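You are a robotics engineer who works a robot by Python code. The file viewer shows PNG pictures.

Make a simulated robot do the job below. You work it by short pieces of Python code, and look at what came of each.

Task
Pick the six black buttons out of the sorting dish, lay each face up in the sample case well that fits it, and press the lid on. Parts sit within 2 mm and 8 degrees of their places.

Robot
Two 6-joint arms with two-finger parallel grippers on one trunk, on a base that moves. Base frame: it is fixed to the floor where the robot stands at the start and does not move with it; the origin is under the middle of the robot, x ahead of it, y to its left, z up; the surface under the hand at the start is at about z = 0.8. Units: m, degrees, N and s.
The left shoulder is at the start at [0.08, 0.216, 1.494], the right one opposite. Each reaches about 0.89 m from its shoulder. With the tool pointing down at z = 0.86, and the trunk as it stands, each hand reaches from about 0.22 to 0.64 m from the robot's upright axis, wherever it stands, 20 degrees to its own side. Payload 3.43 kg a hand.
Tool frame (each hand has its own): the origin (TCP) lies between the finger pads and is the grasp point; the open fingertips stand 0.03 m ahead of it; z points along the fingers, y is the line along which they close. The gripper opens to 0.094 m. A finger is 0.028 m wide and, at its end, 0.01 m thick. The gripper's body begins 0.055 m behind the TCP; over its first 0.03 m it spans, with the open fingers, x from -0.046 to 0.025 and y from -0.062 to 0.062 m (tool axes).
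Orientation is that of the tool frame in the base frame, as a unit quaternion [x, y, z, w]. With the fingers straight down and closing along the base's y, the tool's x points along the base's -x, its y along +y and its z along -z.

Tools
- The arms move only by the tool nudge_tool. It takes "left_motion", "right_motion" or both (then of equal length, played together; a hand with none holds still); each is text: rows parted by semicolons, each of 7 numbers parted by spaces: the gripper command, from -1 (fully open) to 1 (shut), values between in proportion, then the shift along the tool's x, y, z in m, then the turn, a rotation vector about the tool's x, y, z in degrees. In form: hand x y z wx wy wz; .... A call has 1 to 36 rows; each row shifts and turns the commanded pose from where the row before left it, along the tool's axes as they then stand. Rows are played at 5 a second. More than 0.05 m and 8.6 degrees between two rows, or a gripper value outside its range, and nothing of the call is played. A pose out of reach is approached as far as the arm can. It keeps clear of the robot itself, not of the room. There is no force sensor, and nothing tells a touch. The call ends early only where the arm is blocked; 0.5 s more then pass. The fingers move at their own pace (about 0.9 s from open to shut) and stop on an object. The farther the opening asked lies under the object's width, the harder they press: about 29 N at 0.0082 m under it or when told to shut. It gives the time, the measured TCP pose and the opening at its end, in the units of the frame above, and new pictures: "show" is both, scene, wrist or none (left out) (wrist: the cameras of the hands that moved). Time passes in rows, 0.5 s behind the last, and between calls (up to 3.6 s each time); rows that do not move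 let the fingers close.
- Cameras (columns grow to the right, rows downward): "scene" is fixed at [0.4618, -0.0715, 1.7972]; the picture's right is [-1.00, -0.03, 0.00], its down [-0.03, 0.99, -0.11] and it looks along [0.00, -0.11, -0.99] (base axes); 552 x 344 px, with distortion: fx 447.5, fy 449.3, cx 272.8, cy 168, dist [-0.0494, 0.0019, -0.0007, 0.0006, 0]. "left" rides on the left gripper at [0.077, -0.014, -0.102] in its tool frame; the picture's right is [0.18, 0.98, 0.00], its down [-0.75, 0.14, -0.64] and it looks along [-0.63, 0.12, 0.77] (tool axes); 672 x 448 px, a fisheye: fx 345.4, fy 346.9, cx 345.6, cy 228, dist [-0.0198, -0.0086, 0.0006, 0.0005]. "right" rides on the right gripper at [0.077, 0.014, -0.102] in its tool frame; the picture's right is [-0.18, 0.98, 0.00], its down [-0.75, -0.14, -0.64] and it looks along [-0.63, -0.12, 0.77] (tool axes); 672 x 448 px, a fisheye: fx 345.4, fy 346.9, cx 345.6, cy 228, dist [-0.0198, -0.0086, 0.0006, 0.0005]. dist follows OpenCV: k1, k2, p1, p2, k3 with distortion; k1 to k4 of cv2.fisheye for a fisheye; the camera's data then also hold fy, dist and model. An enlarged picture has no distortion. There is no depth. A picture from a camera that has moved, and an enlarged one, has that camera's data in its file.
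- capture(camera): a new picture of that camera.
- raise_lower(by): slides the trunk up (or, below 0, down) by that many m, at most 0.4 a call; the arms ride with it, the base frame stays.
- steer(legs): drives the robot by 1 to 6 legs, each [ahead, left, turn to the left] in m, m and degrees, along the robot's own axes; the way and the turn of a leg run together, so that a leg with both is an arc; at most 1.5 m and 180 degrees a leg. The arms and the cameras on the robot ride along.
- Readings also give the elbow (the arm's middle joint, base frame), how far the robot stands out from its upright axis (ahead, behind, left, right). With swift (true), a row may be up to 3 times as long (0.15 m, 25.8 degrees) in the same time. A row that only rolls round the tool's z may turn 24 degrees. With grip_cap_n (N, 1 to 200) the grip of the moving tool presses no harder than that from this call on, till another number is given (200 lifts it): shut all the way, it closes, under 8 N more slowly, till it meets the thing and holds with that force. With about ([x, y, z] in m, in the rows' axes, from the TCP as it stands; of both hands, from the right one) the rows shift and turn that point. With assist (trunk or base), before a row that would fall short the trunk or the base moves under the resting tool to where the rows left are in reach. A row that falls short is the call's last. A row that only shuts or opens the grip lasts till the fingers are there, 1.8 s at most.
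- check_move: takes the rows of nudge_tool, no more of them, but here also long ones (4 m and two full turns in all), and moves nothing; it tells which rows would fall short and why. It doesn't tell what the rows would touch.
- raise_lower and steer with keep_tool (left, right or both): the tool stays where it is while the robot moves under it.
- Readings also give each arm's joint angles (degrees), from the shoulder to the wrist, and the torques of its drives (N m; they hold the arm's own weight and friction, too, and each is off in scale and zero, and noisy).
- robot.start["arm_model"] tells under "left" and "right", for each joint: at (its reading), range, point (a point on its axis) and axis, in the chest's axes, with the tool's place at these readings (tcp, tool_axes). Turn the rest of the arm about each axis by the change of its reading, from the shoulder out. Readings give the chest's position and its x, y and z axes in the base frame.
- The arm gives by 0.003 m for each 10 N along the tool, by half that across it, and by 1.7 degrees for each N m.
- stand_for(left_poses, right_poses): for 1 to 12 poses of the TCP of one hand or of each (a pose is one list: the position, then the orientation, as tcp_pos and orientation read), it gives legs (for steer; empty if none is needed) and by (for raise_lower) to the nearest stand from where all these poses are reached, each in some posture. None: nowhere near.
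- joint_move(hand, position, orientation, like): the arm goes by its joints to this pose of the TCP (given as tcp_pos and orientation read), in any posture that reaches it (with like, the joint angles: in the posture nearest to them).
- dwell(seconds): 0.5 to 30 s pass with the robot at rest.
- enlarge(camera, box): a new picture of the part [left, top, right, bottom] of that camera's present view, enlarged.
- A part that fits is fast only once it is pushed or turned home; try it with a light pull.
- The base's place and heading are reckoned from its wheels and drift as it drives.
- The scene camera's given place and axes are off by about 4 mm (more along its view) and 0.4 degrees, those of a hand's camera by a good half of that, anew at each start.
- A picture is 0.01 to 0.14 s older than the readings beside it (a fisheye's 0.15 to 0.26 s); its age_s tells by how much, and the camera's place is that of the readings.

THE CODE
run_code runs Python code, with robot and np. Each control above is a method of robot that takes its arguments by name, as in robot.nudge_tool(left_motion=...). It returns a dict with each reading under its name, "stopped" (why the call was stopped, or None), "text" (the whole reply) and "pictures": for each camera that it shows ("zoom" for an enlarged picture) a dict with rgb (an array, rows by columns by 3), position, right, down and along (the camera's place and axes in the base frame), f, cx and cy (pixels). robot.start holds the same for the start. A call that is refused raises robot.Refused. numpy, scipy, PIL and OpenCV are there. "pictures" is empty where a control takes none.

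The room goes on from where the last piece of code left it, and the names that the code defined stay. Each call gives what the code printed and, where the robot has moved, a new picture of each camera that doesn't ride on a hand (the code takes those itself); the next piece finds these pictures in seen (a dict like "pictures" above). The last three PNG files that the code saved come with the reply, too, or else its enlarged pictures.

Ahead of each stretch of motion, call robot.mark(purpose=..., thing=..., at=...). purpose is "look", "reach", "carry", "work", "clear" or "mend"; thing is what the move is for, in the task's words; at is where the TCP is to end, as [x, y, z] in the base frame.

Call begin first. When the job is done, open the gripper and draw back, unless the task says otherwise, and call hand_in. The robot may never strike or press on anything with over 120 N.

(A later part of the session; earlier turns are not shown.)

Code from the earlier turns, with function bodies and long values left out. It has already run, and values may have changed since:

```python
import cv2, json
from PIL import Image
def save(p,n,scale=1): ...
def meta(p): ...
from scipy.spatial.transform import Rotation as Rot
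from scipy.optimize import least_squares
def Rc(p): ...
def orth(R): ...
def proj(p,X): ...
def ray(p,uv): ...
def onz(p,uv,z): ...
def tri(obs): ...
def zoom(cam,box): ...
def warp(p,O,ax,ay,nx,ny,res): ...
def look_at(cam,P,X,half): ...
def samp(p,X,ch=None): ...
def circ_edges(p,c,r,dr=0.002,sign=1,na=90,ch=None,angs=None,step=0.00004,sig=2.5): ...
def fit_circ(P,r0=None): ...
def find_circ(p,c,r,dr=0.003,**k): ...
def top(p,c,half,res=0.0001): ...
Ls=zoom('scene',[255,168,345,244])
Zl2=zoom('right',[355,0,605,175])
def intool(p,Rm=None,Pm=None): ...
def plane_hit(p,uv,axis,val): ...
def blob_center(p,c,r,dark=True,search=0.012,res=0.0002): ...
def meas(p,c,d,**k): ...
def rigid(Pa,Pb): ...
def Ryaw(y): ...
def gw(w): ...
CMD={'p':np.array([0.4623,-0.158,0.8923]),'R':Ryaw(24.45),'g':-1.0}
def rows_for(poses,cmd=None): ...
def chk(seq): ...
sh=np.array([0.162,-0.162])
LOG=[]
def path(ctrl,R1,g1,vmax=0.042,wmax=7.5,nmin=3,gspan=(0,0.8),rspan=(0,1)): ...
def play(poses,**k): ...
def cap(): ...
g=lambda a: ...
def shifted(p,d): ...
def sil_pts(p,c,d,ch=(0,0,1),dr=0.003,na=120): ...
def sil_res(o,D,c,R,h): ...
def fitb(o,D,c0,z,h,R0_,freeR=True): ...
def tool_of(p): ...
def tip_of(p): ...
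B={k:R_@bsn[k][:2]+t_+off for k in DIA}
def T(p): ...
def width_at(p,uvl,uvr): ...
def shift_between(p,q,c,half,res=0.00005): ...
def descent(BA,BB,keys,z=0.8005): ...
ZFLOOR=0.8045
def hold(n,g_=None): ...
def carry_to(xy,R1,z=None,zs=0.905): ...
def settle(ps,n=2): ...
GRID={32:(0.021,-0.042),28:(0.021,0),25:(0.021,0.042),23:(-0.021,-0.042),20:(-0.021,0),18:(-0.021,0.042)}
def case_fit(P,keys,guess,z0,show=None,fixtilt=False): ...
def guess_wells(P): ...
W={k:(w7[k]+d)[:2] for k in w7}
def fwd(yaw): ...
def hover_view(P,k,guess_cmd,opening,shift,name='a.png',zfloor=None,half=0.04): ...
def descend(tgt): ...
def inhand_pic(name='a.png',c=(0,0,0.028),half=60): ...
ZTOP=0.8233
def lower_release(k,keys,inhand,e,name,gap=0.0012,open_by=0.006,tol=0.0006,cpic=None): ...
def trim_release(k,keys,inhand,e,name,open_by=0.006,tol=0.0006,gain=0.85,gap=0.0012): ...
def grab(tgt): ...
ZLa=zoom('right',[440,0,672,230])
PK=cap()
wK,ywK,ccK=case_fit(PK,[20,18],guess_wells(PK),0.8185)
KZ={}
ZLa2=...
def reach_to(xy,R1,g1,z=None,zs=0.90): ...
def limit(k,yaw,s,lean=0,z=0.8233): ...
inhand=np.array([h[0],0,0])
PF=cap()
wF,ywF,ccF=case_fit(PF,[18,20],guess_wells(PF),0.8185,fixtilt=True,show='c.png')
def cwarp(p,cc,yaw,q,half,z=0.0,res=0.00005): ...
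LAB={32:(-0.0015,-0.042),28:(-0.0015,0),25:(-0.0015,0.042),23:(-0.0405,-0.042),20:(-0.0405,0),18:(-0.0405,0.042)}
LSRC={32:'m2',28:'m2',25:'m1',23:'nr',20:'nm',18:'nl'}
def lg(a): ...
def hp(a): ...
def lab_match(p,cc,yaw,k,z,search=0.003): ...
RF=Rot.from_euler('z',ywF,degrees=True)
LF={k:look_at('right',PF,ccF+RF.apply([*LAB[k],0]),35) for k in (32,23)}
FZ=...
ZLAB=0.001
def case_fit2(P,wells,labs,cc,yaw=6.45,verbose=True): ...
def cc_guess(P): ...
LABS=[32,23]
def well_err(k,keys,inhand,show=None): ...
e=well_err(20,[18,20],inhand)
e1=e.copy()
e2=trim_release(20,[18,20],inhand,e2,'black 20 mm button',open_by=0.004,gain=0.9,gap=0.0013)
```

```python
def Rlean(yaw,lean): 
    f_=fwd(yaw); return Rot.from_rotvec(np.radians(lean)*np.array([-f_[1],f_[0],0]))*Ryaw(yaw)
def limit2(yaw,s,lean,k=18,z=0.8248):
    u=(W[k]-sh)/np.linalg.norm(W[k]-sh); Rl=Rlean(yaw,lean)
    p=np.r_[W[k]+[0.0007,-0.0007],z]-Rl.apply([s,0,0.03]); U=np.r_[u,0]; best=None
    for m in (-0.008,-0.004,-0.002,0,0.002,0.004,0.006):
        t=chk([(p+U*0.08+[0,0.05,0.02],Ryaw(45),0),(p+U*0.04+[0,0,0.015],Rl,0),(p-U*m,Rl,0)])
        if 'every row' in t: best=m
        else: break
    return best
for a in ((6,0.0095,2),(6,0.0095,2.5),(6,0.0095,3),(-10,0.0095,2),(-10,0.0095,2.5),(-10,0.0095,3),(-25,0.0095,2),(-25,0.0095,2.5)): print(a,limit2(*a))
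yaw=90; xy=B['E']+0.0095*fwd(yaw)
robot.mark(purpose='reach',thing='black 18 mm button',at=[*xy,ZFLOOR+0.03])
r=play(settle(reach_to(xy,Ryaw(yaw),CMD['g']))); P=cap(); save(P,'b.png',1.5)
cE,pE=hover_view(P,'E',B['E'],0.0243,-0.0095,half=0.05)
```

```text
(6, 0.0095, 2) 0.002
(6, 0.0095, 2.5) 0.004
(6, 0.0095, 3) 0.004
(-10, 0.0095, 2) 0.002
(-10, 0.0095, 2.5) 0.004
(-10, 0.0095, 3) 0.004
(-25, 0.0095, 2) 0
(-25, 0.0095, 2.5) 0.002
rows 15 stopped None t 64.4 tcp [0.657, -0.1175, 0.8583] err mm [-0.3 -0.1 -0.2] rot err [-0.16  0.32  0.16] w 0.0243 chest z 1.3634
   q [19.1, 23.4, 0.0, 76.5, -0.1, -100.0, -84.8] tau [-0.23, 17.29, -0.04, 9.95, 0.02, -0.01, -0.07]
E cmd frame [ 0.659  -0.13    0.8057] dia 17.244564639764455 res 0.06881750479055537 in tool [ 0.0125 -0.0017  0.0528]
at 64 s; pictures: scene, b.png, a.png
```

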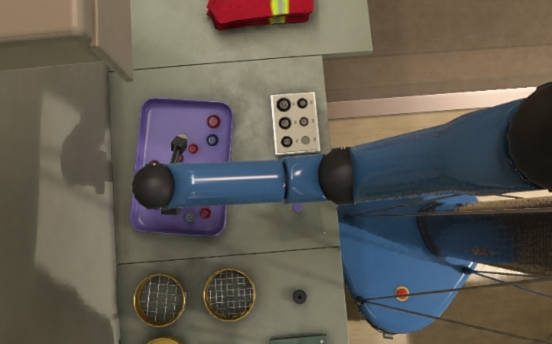

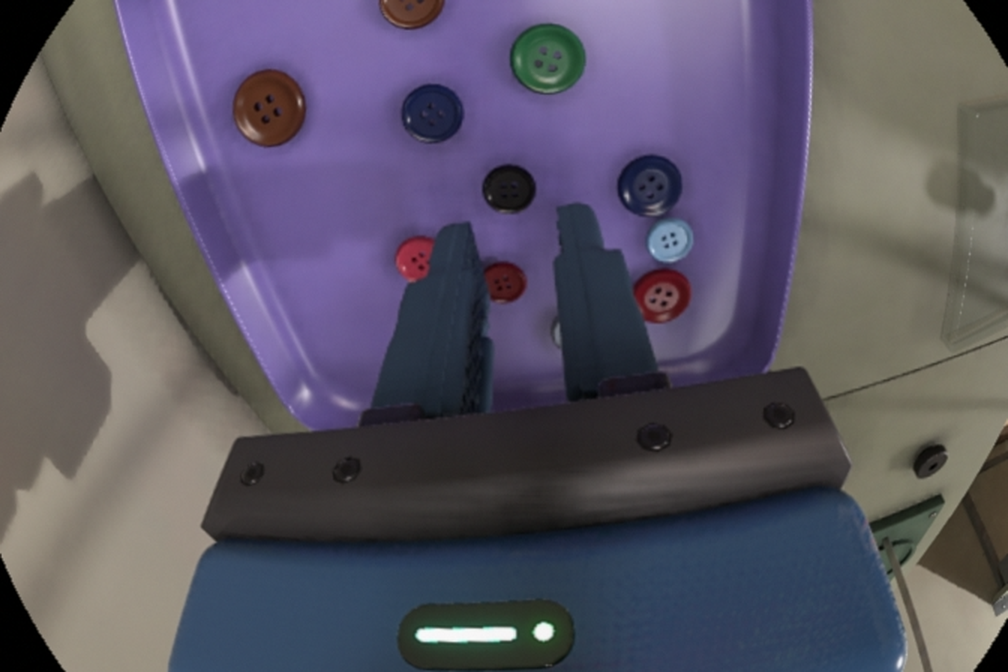

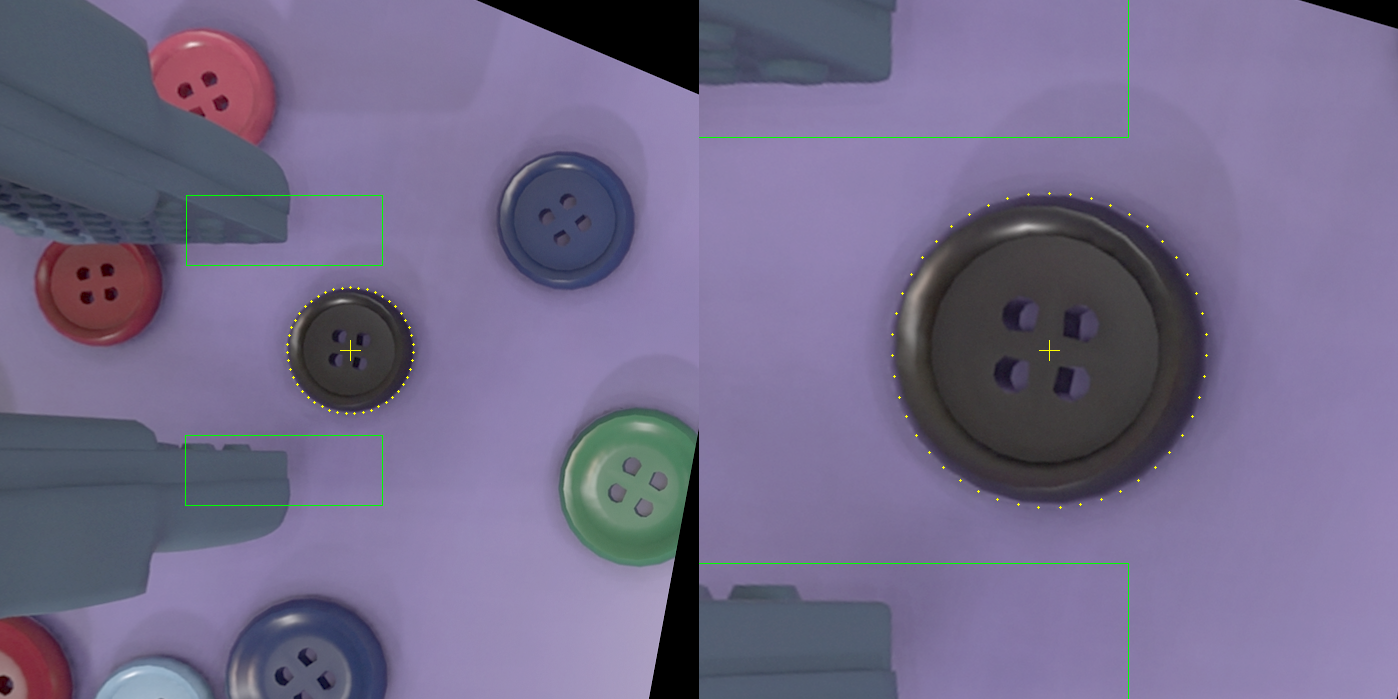

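```python
tgt=np.r_[cE[:2]+0.0093*fwd(90),0.8335]
robot.mark(purpose='reach',thing='black 18 mm button',at=list(tgt))
r=grab(tgt); ZE=inhand_pic(c=(0.007,0,0.028),half=50)
```

```text
rows 7 stopped None t 66.8 tcp [0.6594, -0.1212, 0.8339] err mm [ 0.4 -0.5  0.4] rot err [ 0.08 -0.08  0.16] w 0.0168 chest z 1.3634
   q [19.7, 23.6, 0.0, 71.9, 0.0, -95.4, -85.3] tau [-0.56, 17.56, -0.28, 8.81, -0.05, -0.04, -0.02]
at 67 s; pictures: scene, a.png
```

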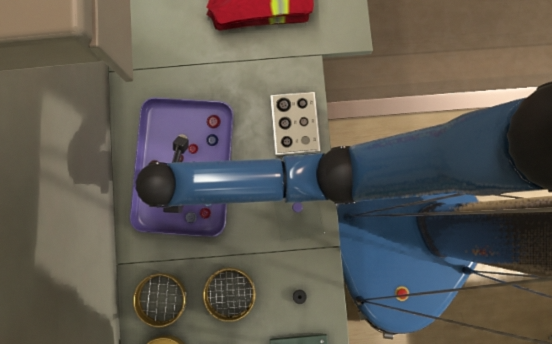

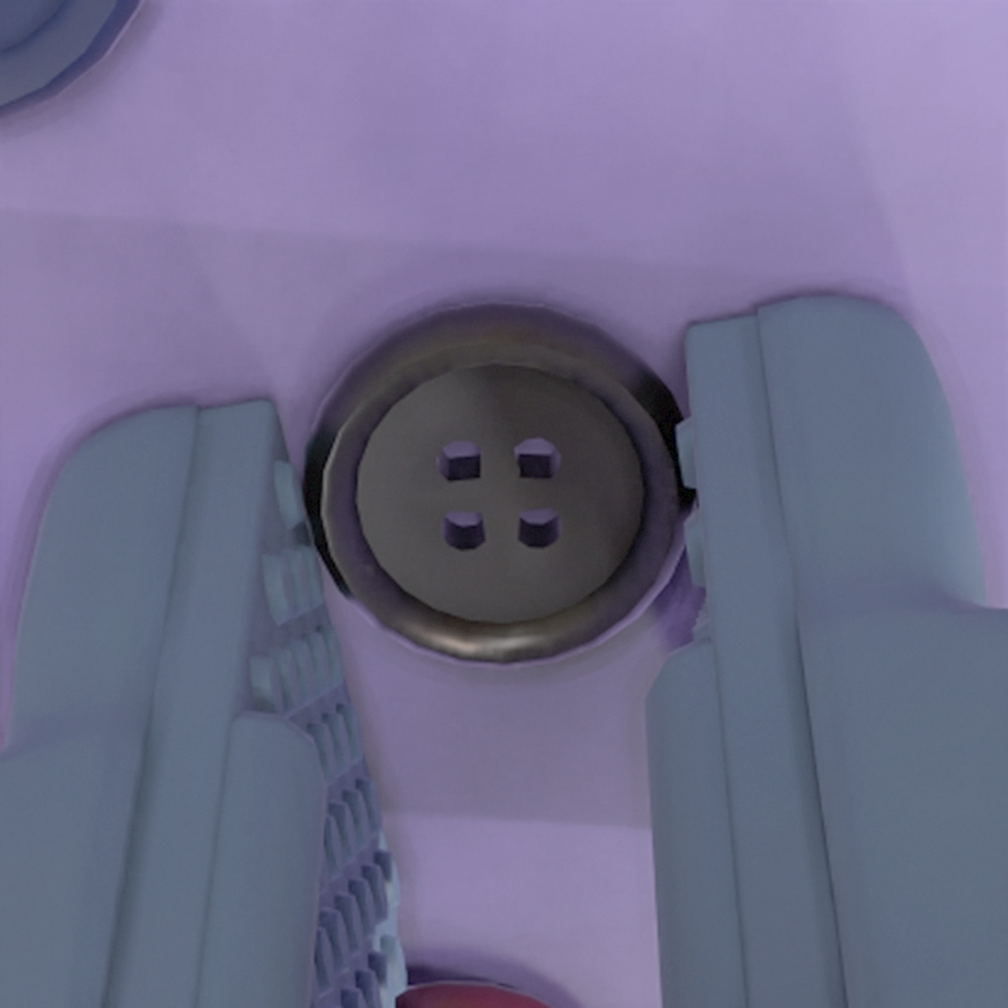

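```python
h=plane_hit(T(ZE),np.array([[459,461],[538,458],[464,530],[539,527]])/1.5,2,0.0283).mean(0); print(h)
inhand=np.array([h[0],0,0]); Rl=Rlean(6,2.3)
pe=np.r_[W[18]+[0.0005,-0.0007],ZTOP+0.012]-Rl.apply(inhand+[0,0,0.03])
ps=settle(carry_to(pe[:2],Rl,z=pe[2],zs=0.90),2); t_=chk(ps); print(t_)
if 'every row' in t_:
    robot.mark(purpose='carry',thing='black 18 mm button to its well',at=list(pe-[0,0,0.011]))
    r=play(ps); P=cap(); save(P,'a.png',1.5)
    Z=inhand_pic('b.png',c=(0.007,0,0.028),half=50)
    LABS=[18,20,23]; e=well_err(18,[18],inhand)
```

```text
[0.0085 0.0001 0.0283]
every row is in reach
rows 24 stopped None t 71.7 tcp [0.4037, -0.2441, 0.8645] err mm [ 0.7 -0.4 -0.4] rot err [ 0.12 -0.11 -0.16] w 0.0168 chest z 1.3634
   q [42.3, -14.1, 0.0, 122.7, -0.9, -110.6, -24.0] tau [-0.76, 4.61, -0.27, 9.51, -0.05, -0.12, -0.03]
 label 18 [-0.05 -1.05] 0.99
 label 20 [ 0.05 -1.15] 1.0
 label 23 [ 0.15 -1.25] 0.99
case centre [ 0.4206 -0.2834  0.8186] yaw 6.59 tilt -0.02 0.01 label res [ 0.    0.01  0.   -0.   -0.   -0.01]
well-button mm [ -0.5332  -0.291  -12.393 ]
at 72 s; pictures: scene, a.png, b.png
```

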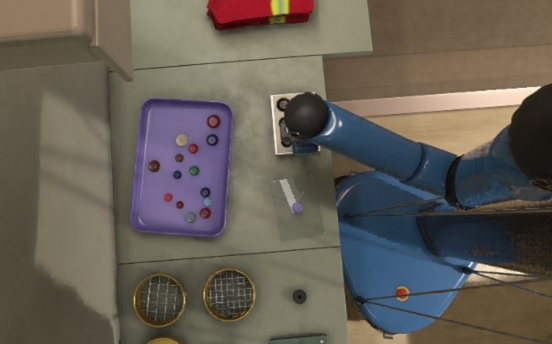

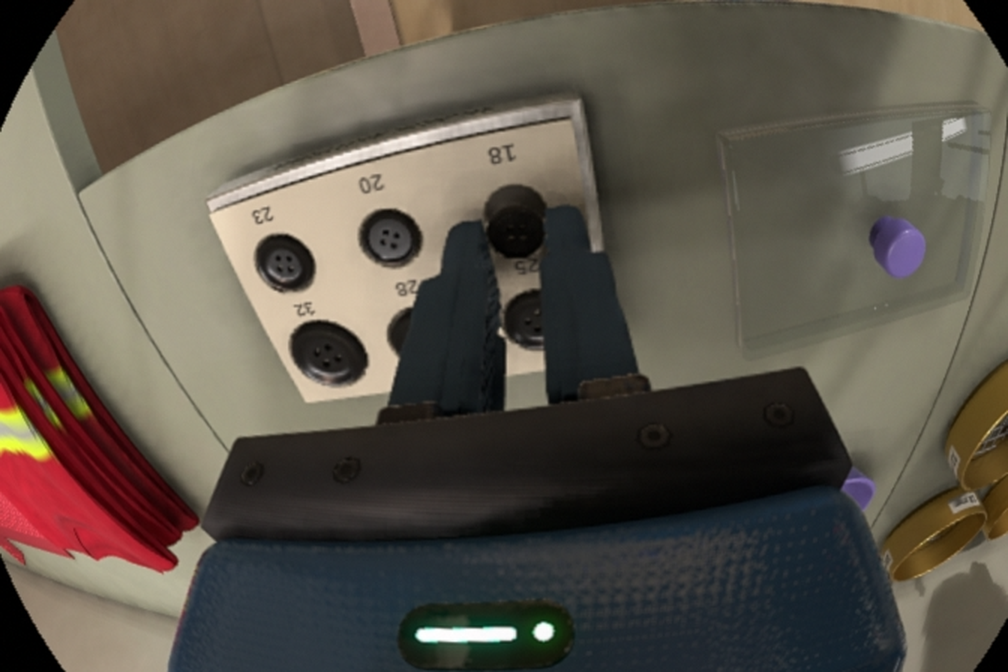

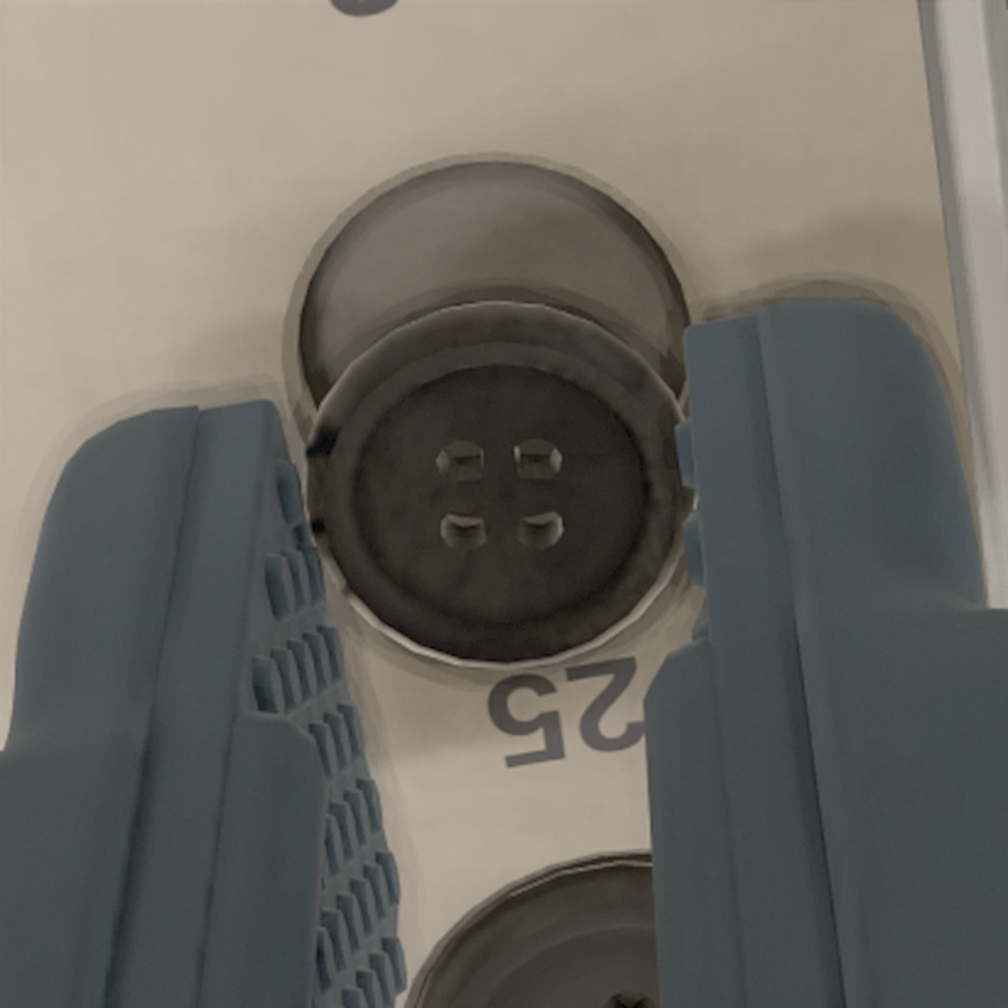

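```python
PE=cap(); wE,ywE,ccE=case_fit2(PE,[18],[18,20,23,32],cc_guess(PE),verbose=False); CMD_E=dict(CMD)
ZLb=zoom('right',[465,55,672,255])
ZLb2=[look_at('right',PE,[x,y,0.80],45) for x,y in ((0.38,-0.165),(0.465,-0.145),(0.35,-0.04),(0.44,-0.02),(0.408,-0.095))]
RE=Rot.from_euler('z',ywE,degrees=True)
EZ={nm:look_at('right',PE,ccE+RE.apply([*q,0]),45) for nm,q in dict(nl=(-0.045,0.06),nr=(-0.045,-0.06),fr=(0.04,-0.06),nm=(-0.048,0)).items()}
e1=e.copy(); e1[:2]=[-0.0008,-0.0002]
tg=CMD['p']+e1+[0,0,0.0021]; print(chk([(tg,CMD['R'],1)]))
e2=lower_release(18,[18],inhand,e1,'black 18 mm button',open_by=0.004,gap=0.0021)
```

```text
right hand would fall short: row 1 (row 1: the arm would meet the robot's body; short by 0.004 m and 0.0 degrees; no clear posture reaches the last pose from here; it does with the base 0.071 m ahead and 0.071 to the left; it does with the tool turned by [-15.0, -2.0, 1.0] degrees about the base axes; with assist the robot looks for a place from which the rows are in reach)
rows 5 stopped None t 72.8 tcp [0.4015, -0.2445, 0.8595] err mm [-0.7 -0.6  4.9] rot err [ 0.12 -0.11 -0.16] w 0.0168 chest z 1.3634
   q [42.4, -14.4, 0.0, 122.0, -0.9, -109.6, -24.1] tau [-0.47, 4.69, -0.26, 9.53, 0.0, -0.11, -0.02]
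 label 18 [-1.2 -0.8] 0.94
 label 20 [-1.25  0.6 ] 0.94
 label 23 [-1.15  2.  ] 0.95
case centre [ 0.4206 -0.2845  0.8184] yaw 6.49 tilt -0.00 -0.01 label res [ 0.04  0.02 -0.04  0.01  0.03  0.01]
well-button mm [ 0.7354 -0.3549 -7.2477]
at 73 s; pictures: scene, a.png
```

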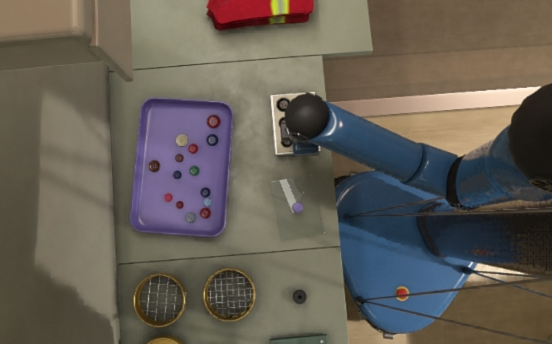

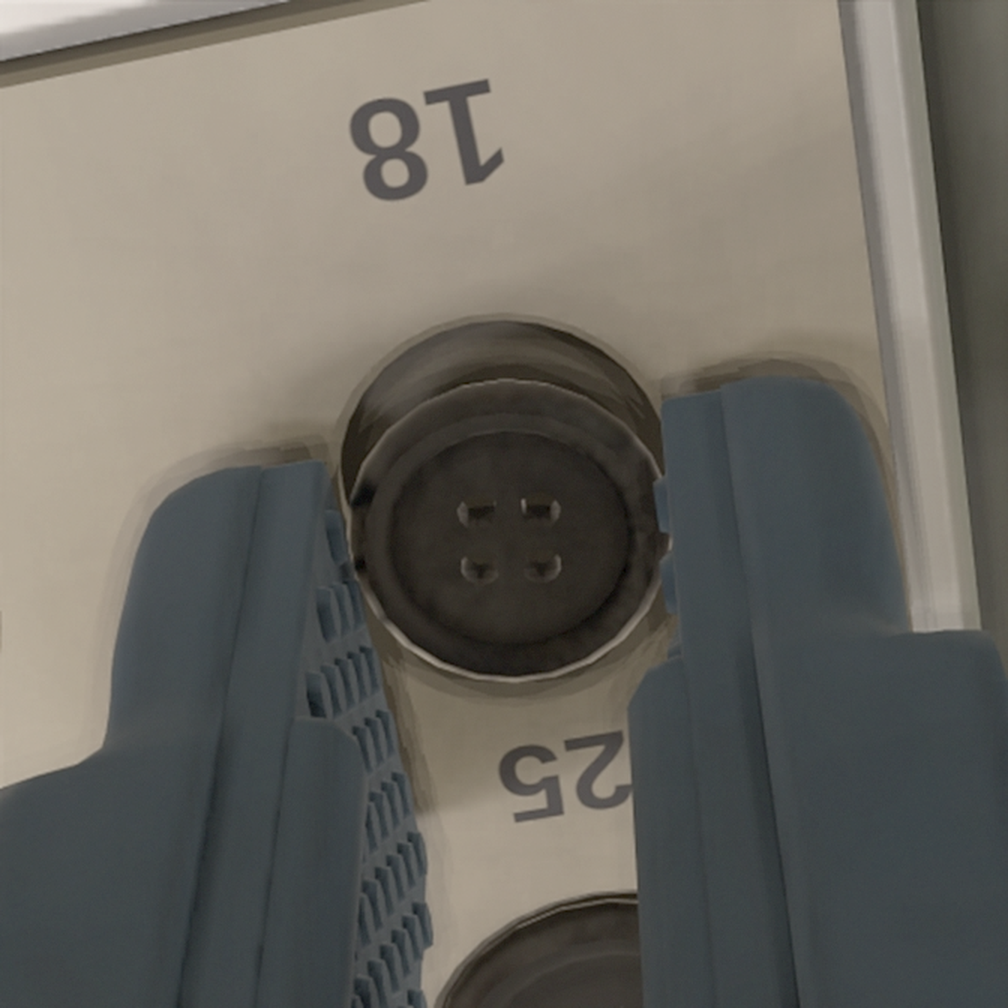

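```python
print(r['text'][:200] if False else '', LOG[-1][1]['text'][-400:])
print(robot.check_move(right_motion='1 0 0 0 0 0 0')['text'][:200])
print(robot.check_move(right_motion='1 0 0 0.002 0 0 0')['text'][:200])
print(robot.check_move(right_motion='1 0 0 0.005 0 0 0')['text'][:200])
CMD['p']=CMD['p']+np.array([0,0,0.0051])
pt=CMD['p']+CMD['R'].apply(inhand+[0,0,0.03])
for ln in (2.3,2.8,3.2,3.6,4):
    Rl=Rlean(6,ln); res=[]
    for m in (0,0.001,0.002,0.003):
        q=pt+np.r_[e2[:2],e2[2]+0.0012+0.0225*np.radians(ln)]-Rl.apply(inhand+[0,0,0.03])-[m,0,0]
        res.append('every' in chk([(q,Rl,1)]))
    print(ln,res)
```

```text
, 4.69, -0.26, 9.53, 0.0, -0.11, -0.02]
right_elbow: [0.1088, -0.1463, 1.0043]
right joints allow a turn about the tool's z of: [190.0, -140.0]
trunk travel left (down, up): [-0.695, 0.145]
robot x, y, heading: [0.003, 0.0045, 24.6]
stands out: [0.674, 0.38, 0.365, 0.445]
chest position: [-0.0003, 0.001, 1.3634]
chest axes: [[0.9102, 0.4141, -0.0002], [-0.4141, 0.9102, 0.0001], [0.0002, 0.0, 1.0]]
every row is in reach
every row is in reach
right hand would fall short: row 1 (row 1: the arm would meet the robot's body; short by 0.005 m and 0.0 degrees; no clear posture reaches the last pose from here; it does with the base 0.071 m ahead 
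2.3 [False, False, False, False]
2.8 [True, True, False, False]
3.2 [True, True, True, True]
3.6 [True, True, True, True]
4 [True, True, True, True]
at 73 s; pictures: scene
```

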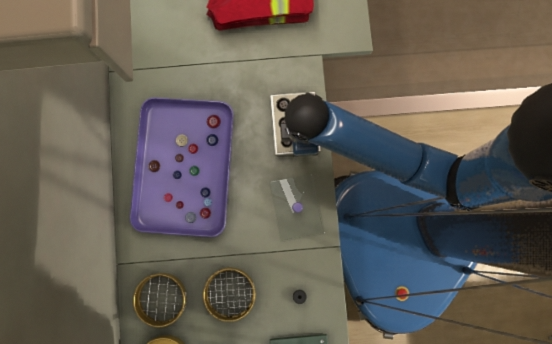

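```python
Rl=Rlean(6,3.2); gap=0.0012+0.0225*np.radians(3.2)
q=pt+np.r_[e2[:2]*0.7,e2[2]+gap]-Rl.apply(inhand+[0,0,0.03])
ps=settle(path([q],Rl,1.0,nmin=3,rspan=(0,0.7))); t_=chk(ps); print(t_)
if 'every row' in t_:
    robot.mark(purpose='carry',thing='black 18 mm button into its well',at=list(q))
    r=play(ps); e2=well_err(18,[18],inhand); inhand_pic('a.png',c=inhand+[0,0,0.029])
    if np.hypot(*e2[:2])<0.0006 and e2[2]>-0.0033:
        robot.mark(purpose='clear',thing='black 18 mm button',at=list(q))
        play(hold(2,gw(0.022))); inhand_pic('b.png',c=inhand+[0,0,0.029]); print('released')
```

```text
every row is in reach
rows 5 stopped None t 73.9 tcp [0.4009, -0.2437, 0.8546] err mm [-2.3  0.4 -0.2] rot err [ 0.17 -0.21 -0.15] w 0.0168 chest z 1.3634
   q [42.1, -14.0, 0.0, 120.9, -1.2, -109.7, -23.9] tau [-0.47, 3.78, -0.32, 9.95, -0.02, -0.1, -0.02]
 label 18 [ 0.35 -1.65] 1.0
 label 20 [ 0.45 -1.65] 0.99
 label 23 [ 0.55 -1.6 ] 0.99
case centre [ 0.4202 -0.2832  0.8185] yaw 6.58 tilt 0.01 -0.01 label res [-0.    0.02  0.   -0.01  0.    0.01]
well-button mm [ 0.3466 -0.4325 -2.7895]
rows 2 stopped None t 74.9 tcp [0.4011, -0.2437, 0.8543] err mm [-2.1  0.4 -0.5] rot err [ 0.17 -0.21 -0.15] w 0.0219 chest z 1.3634
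   q [42.1, -14.0, 0.0, 120.8, -1.2, -109.6, -23.9] tau [-0.5, 4.6, -0.16, 9.78, -0.06, -0.08, 0.0]
released
at 75 s; pictures: scene, a.png, b.png
```

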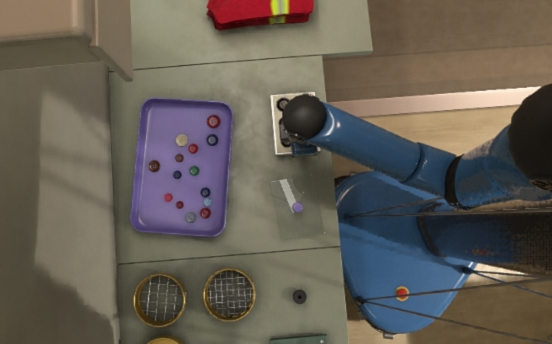

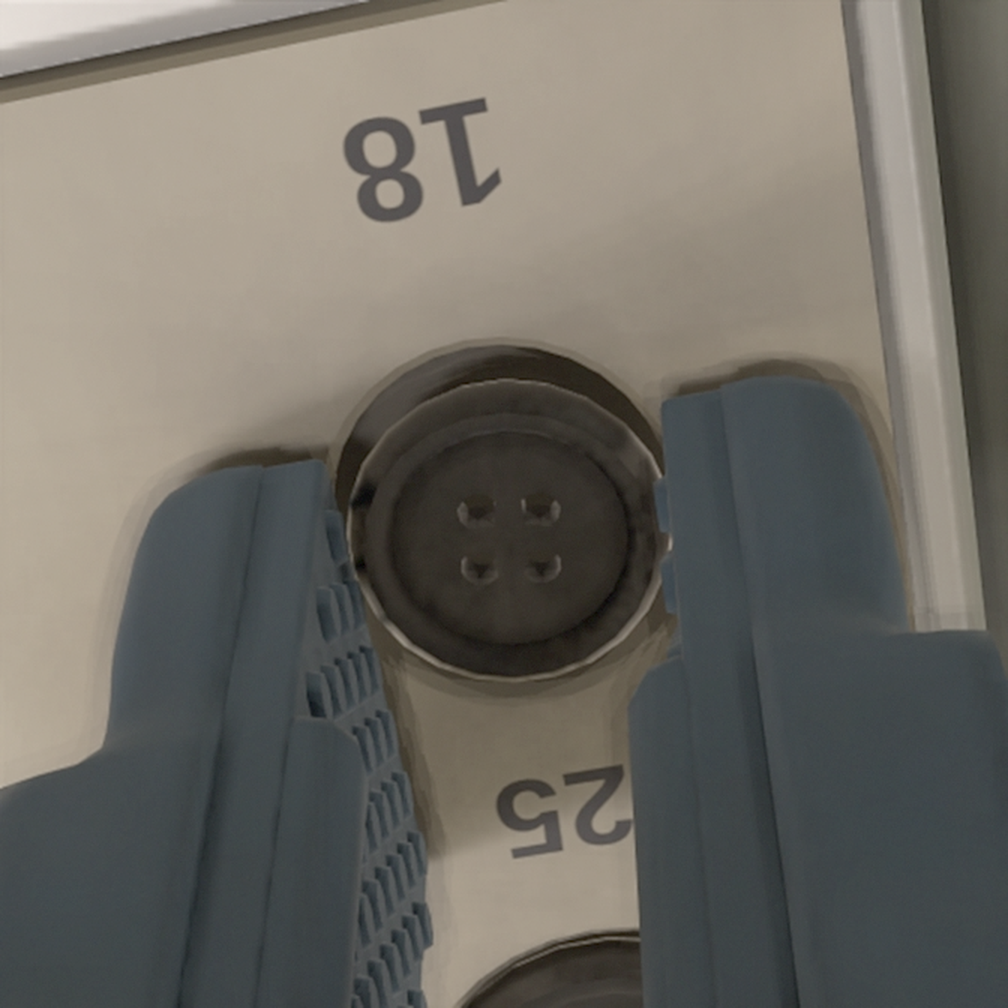

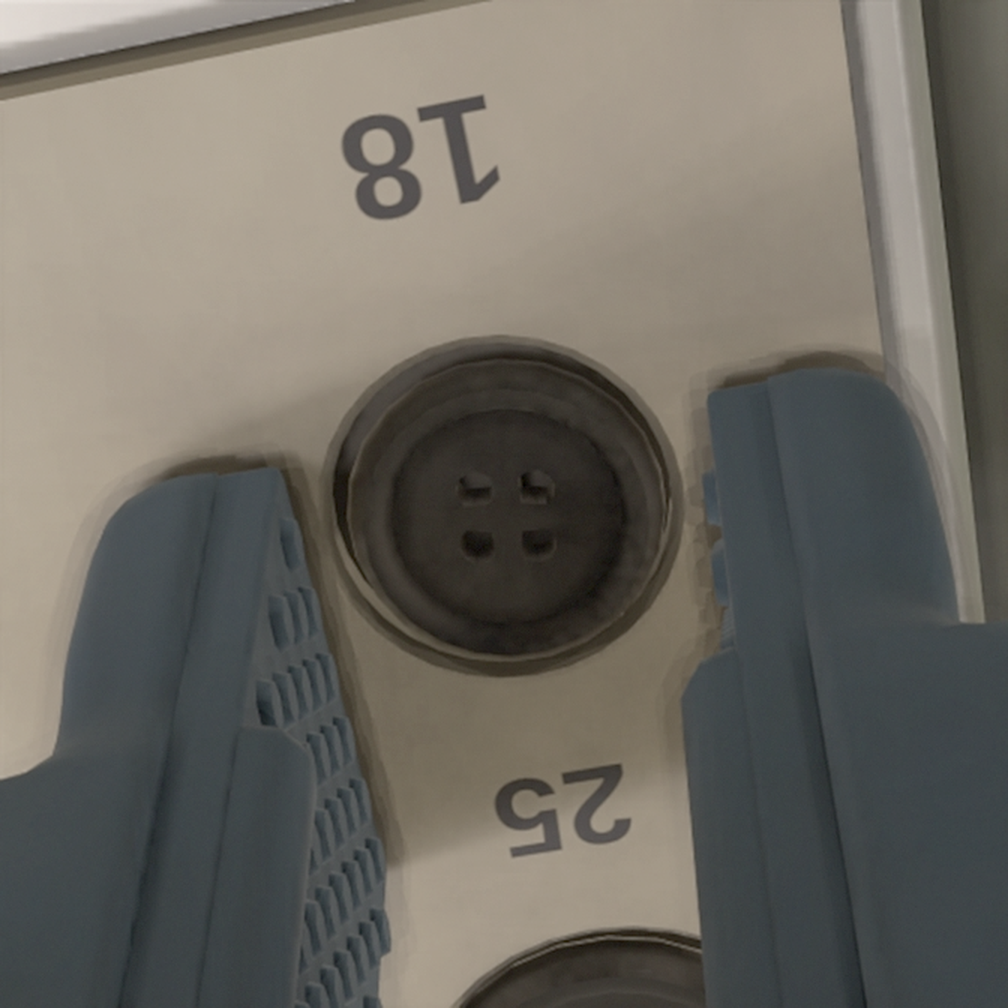

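```python
def tile(p,cc,yw,q,z,half=0.012,res=0.00006,label=''):
    im=(255*(cwarp(p,cc,yw,q,half,z,res)/255.)**0.7).astype(np.uint8).copy(); N=im.shape[0]
    for m in np.arange(-10,11,2):
        a=int(round(N/2-m*0.001/res))
        cv2.line(im,(a,0),(a,8 if m else 20),(255,0,0),1); cv2.line(im,(0,a),(8 if m else 20,a),(255,0,0),1)
    cv2.putText(im,label,(30,N-10),0,0.5,(255,255,0),1); return im
rows=[]
for q,lst in (((-0.046,-0.063),((KZ['nr'],ccK,ywK,'K'),(FZ['nr'],ccF,ywF,'F'),(EZ['nr'],ccE,ywE,'E'))),((0.046,-0.063),((KZ['fr'],ccK,ywK,'K'),(FZ['fr'],ccF,ywF,'F'),(EZ['fr'],ccE,ywE,'E'))),((-0.046,0.063),((KZ['nl'],ccK,ywK,'K'),(FZ['fl'],ccF,ywF,'F'),(EZ['nl'],ccE,ywE,'E')))):
    rows.append(np.hstack([tile(p,cc,yw,q if not(nm=='F' and q[1]>0) else (0.046,0.063),0.001,label=nm+str(q)) for p,cc,yw,nm in lst]))
Image.fromarray(np.vstack(rows)).save('a.png')
for nm,P_,cc in (('K',PK,ccK),('F',PF,ccF),('E',PE,ccE)): print(nm,Rot.from_euler('z',-6.5,degrees=True).apply(P_['position']-cc))
save({'rgb':(255*(ZLb['rgb']/255.)**0.7).astype(np.uint8)},'b.png',1.8)
```

```text
K [-0.0614  0.0585  0.1484]
F [-0.0127 -0.0882  0.1483]
E [-0.0853  0.0564  0.1507]
at 75 s; pictures: a.png, b.png
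```

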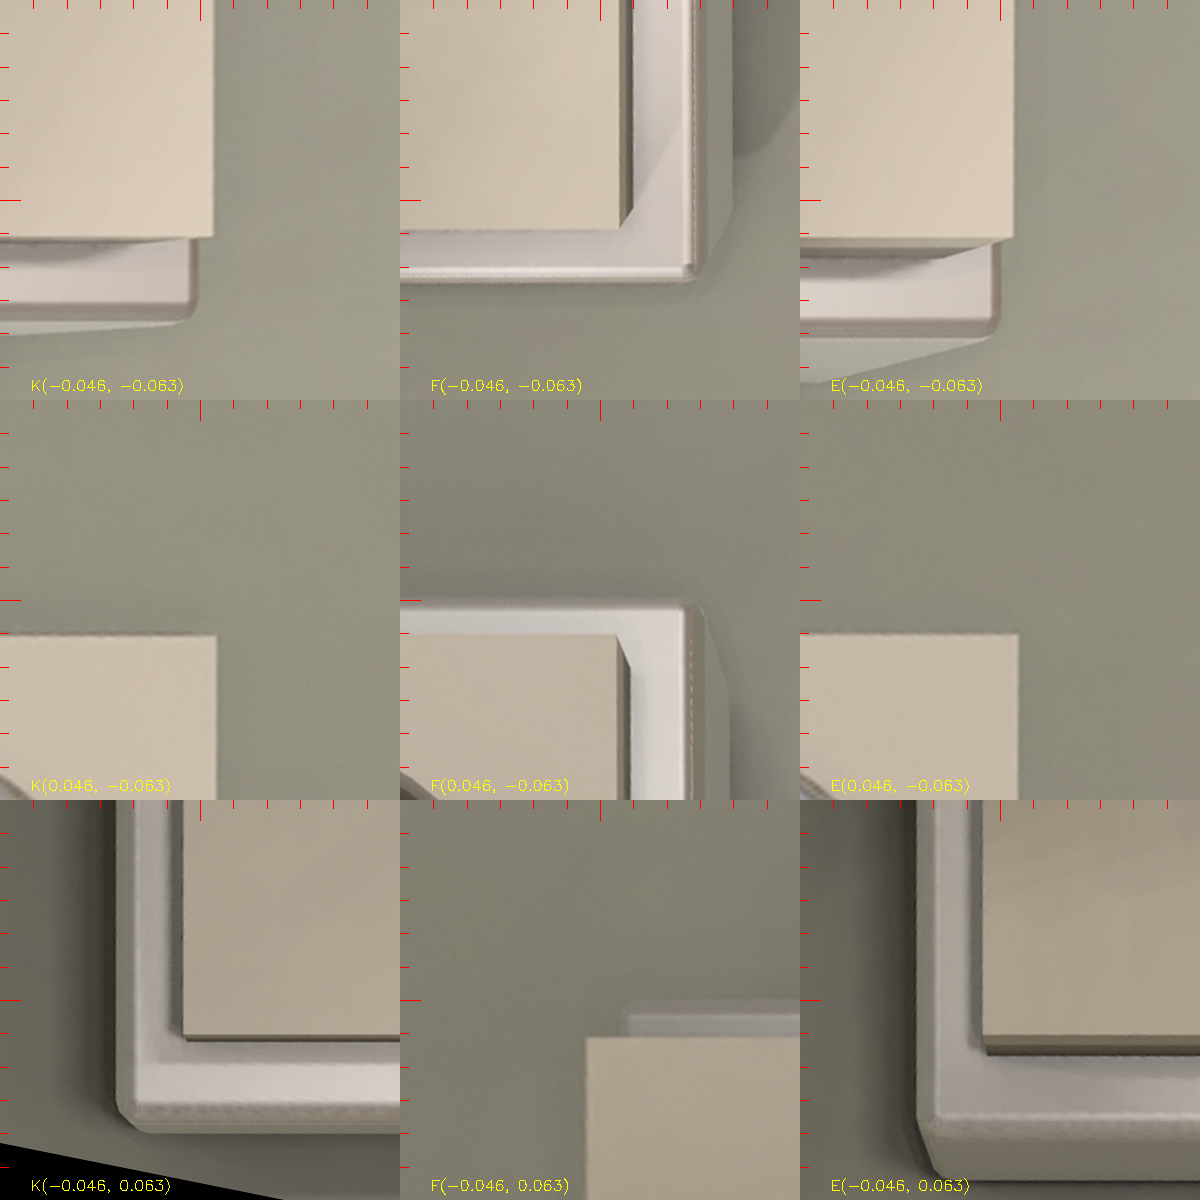

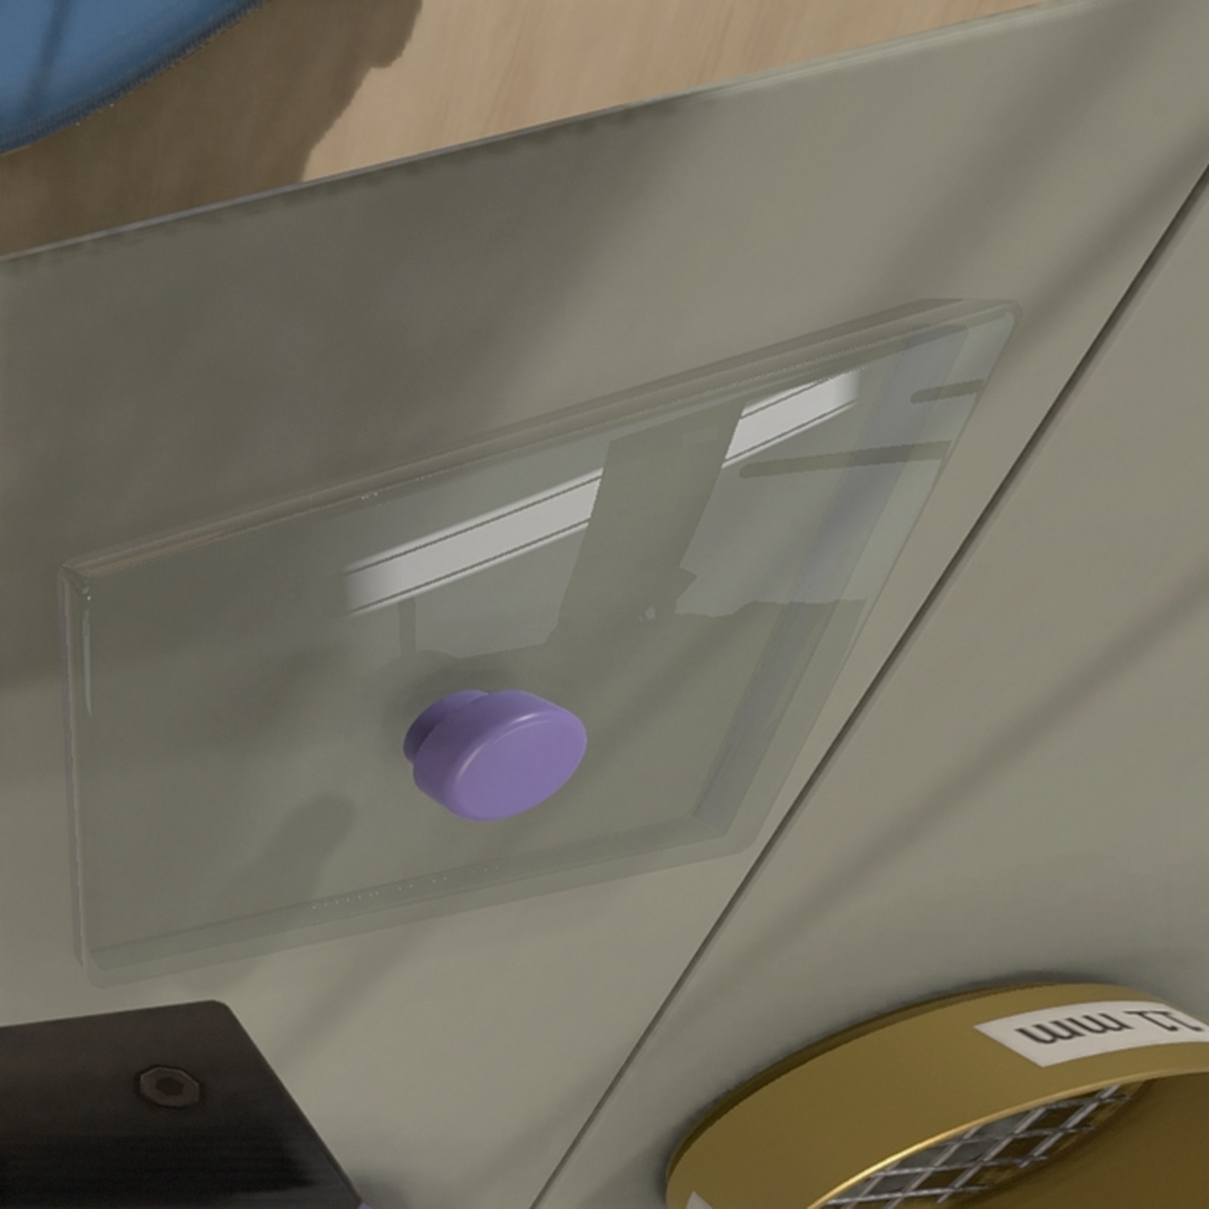

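```python
def inframe(p,cc,yw):
    Rq=Rot.from_euler('z',-yw,degrees=True); q=dict(p); q['position']=Rq.apply(p['position']-cc)
    for k in ('right','down','along'): q[k]=Rq.apply(p[k])
    return q
def enh(a,s=25,gain=7):
    a=a.astype(np.float32).mean(2); a=cv2.GaussianBlur(a,(0,0),0.8); l=np.log(a+5); d=l-cv2.GaussianBlur(l,(0,0),s)
    return np.dstack([np.clip(128+d*gain*128,0,255).astype(np.uint8)]*3)
kE=inframe(ZLb2[4],ccE,ywE); kK=inframe(ZLa2[4],ccK,ywK)
Image.fromarray(np.hstack([ZLb2[4]['rgb'],ZLa2[4]['rgb']])).save('a.png')
lE=inframe(ZLb,ccE,ywE); lK=inframe(ZLa,ccK,ywK)
c=[0.009,0.19,-0.012]
Image.fromarray(np.hstack([enh(top(lE,c,0.085,0.0002)),enh(top(lK,c,0.085,0.0002))])).save('b.png')
c2=onz(Zl2,[260,415],0.81)[0]
Image.fromarray(np.hstack([enh(top(Zl2,[0.41,-0.083,0.806],0.085,0.0002)),enh(top(Ls,[0.408,-0.093,0.802],0.085,0.0002))])).save('c.png')
```

```text
at 75 s; pictures: a.png, b.png, c.png
```

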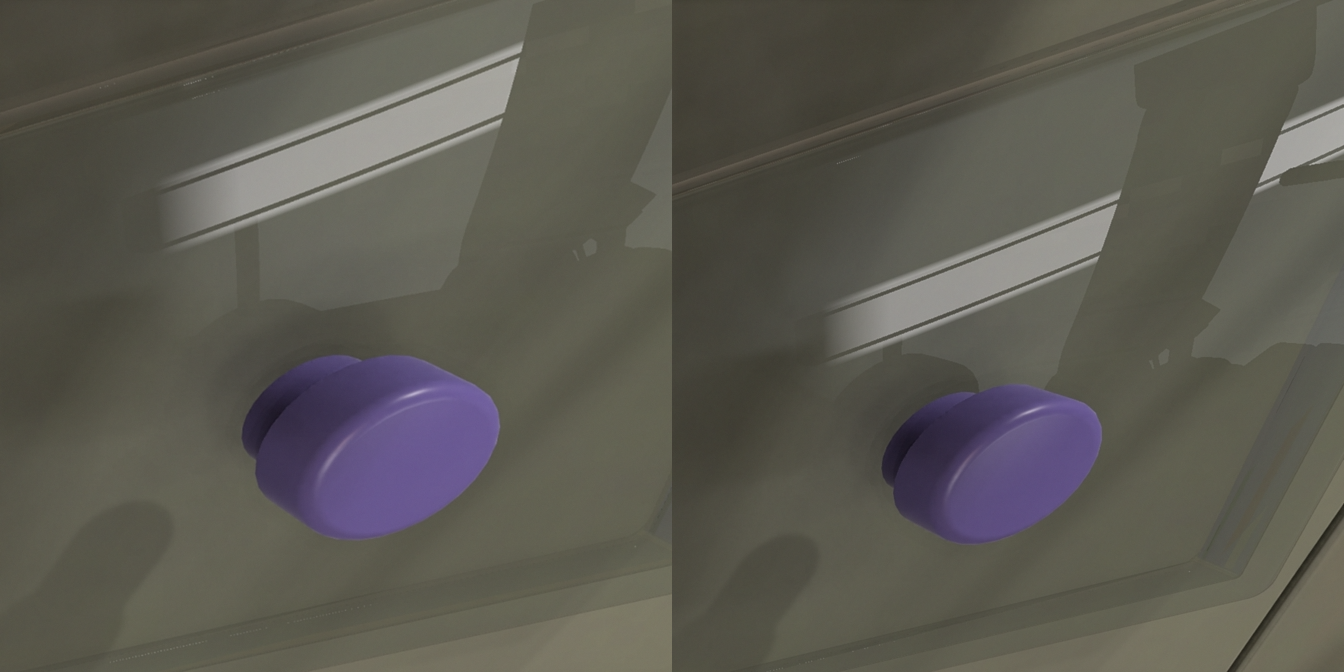

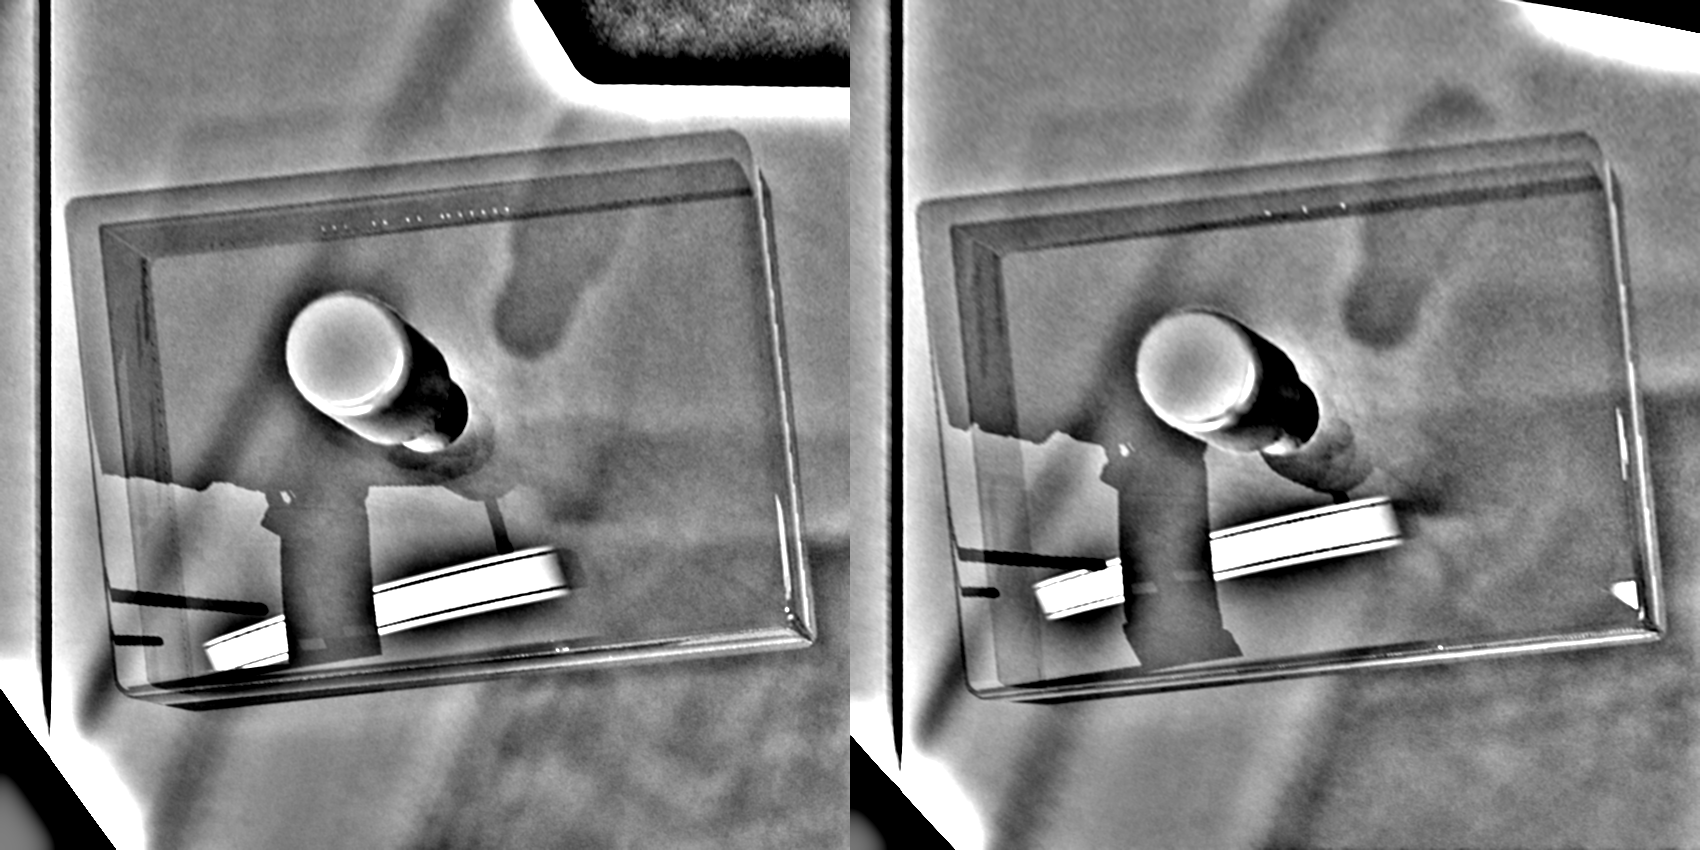

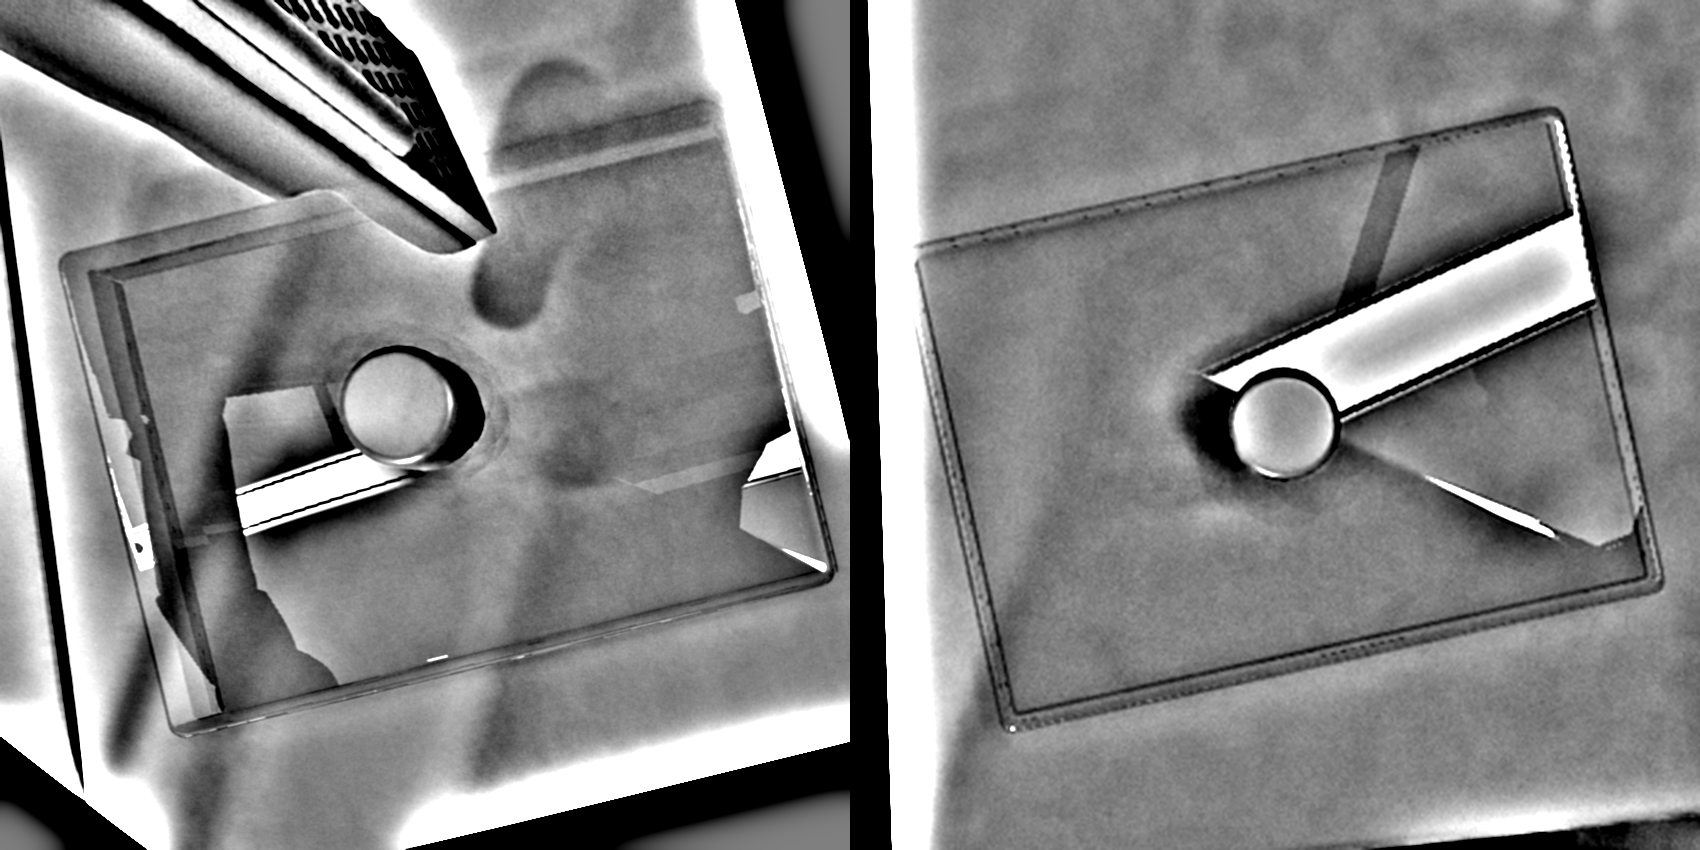

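```python
KN=np.array([0.408,-0.0964]); CC=np.array([0.4169,-0.2846])
hov=np.r_[KN,0.872]
p0=CMD['p']
ps=settle(path([p0+[0.003,0,0.028],[0.45,-0.21,0.885],[0.43,-0.12,0.885],hov],Ryaw(12.65),gw(0.036),rspan=(0.15,0.7),gspan=(0.2,0.2001)))
print(np.array([p[0] for p in ps])); print(chk(ps))
for m in (0,0.003,0.006,0.01):
    print(m,chk(ps+[(np.r_[KN-[m,0],0.842],Ryaw(12.65),0)])[:150])
print(chk(ps+[(np.r_[KN,0.842],Ryaw(12.65),0),(np.r_[KN,0.875],Ryaw(12.65),0),(np.array([0.435,-0.15,0.882]),Ryaw(10),0),(np.array([0.435,-0.23,0.882]),Ryaw(8),0),(np.r_[CC,0.875],Ryaw(6.5),0),(np.r_[CC,0.845],Ryaw(6.5),0)]))
```

```text
[[ 0.4055 -0.2428  0.8628]
 [ 0.4173 -0.2276  0.8757]
 [ 0.4278 -0.1956  0.8815]
 [ 0.4291 -0.1576  0.8819]
 [ 0.4223 -0.1241  0.8791]
 [ 0.4128 -0.1028  0.8747]
 [ 0.408  -0.0964  0.872 ]
 [ 0.408  -0.0964  0.872 ]
 [ 0.408  -0.0964  0.872 ]]
every row is in reach
0 every row is in reach
0.003 every row is in reach
0.006 every row is in reach
0.01 every row is in reach
every row is in reach
at 75 s; pictures: scene
```

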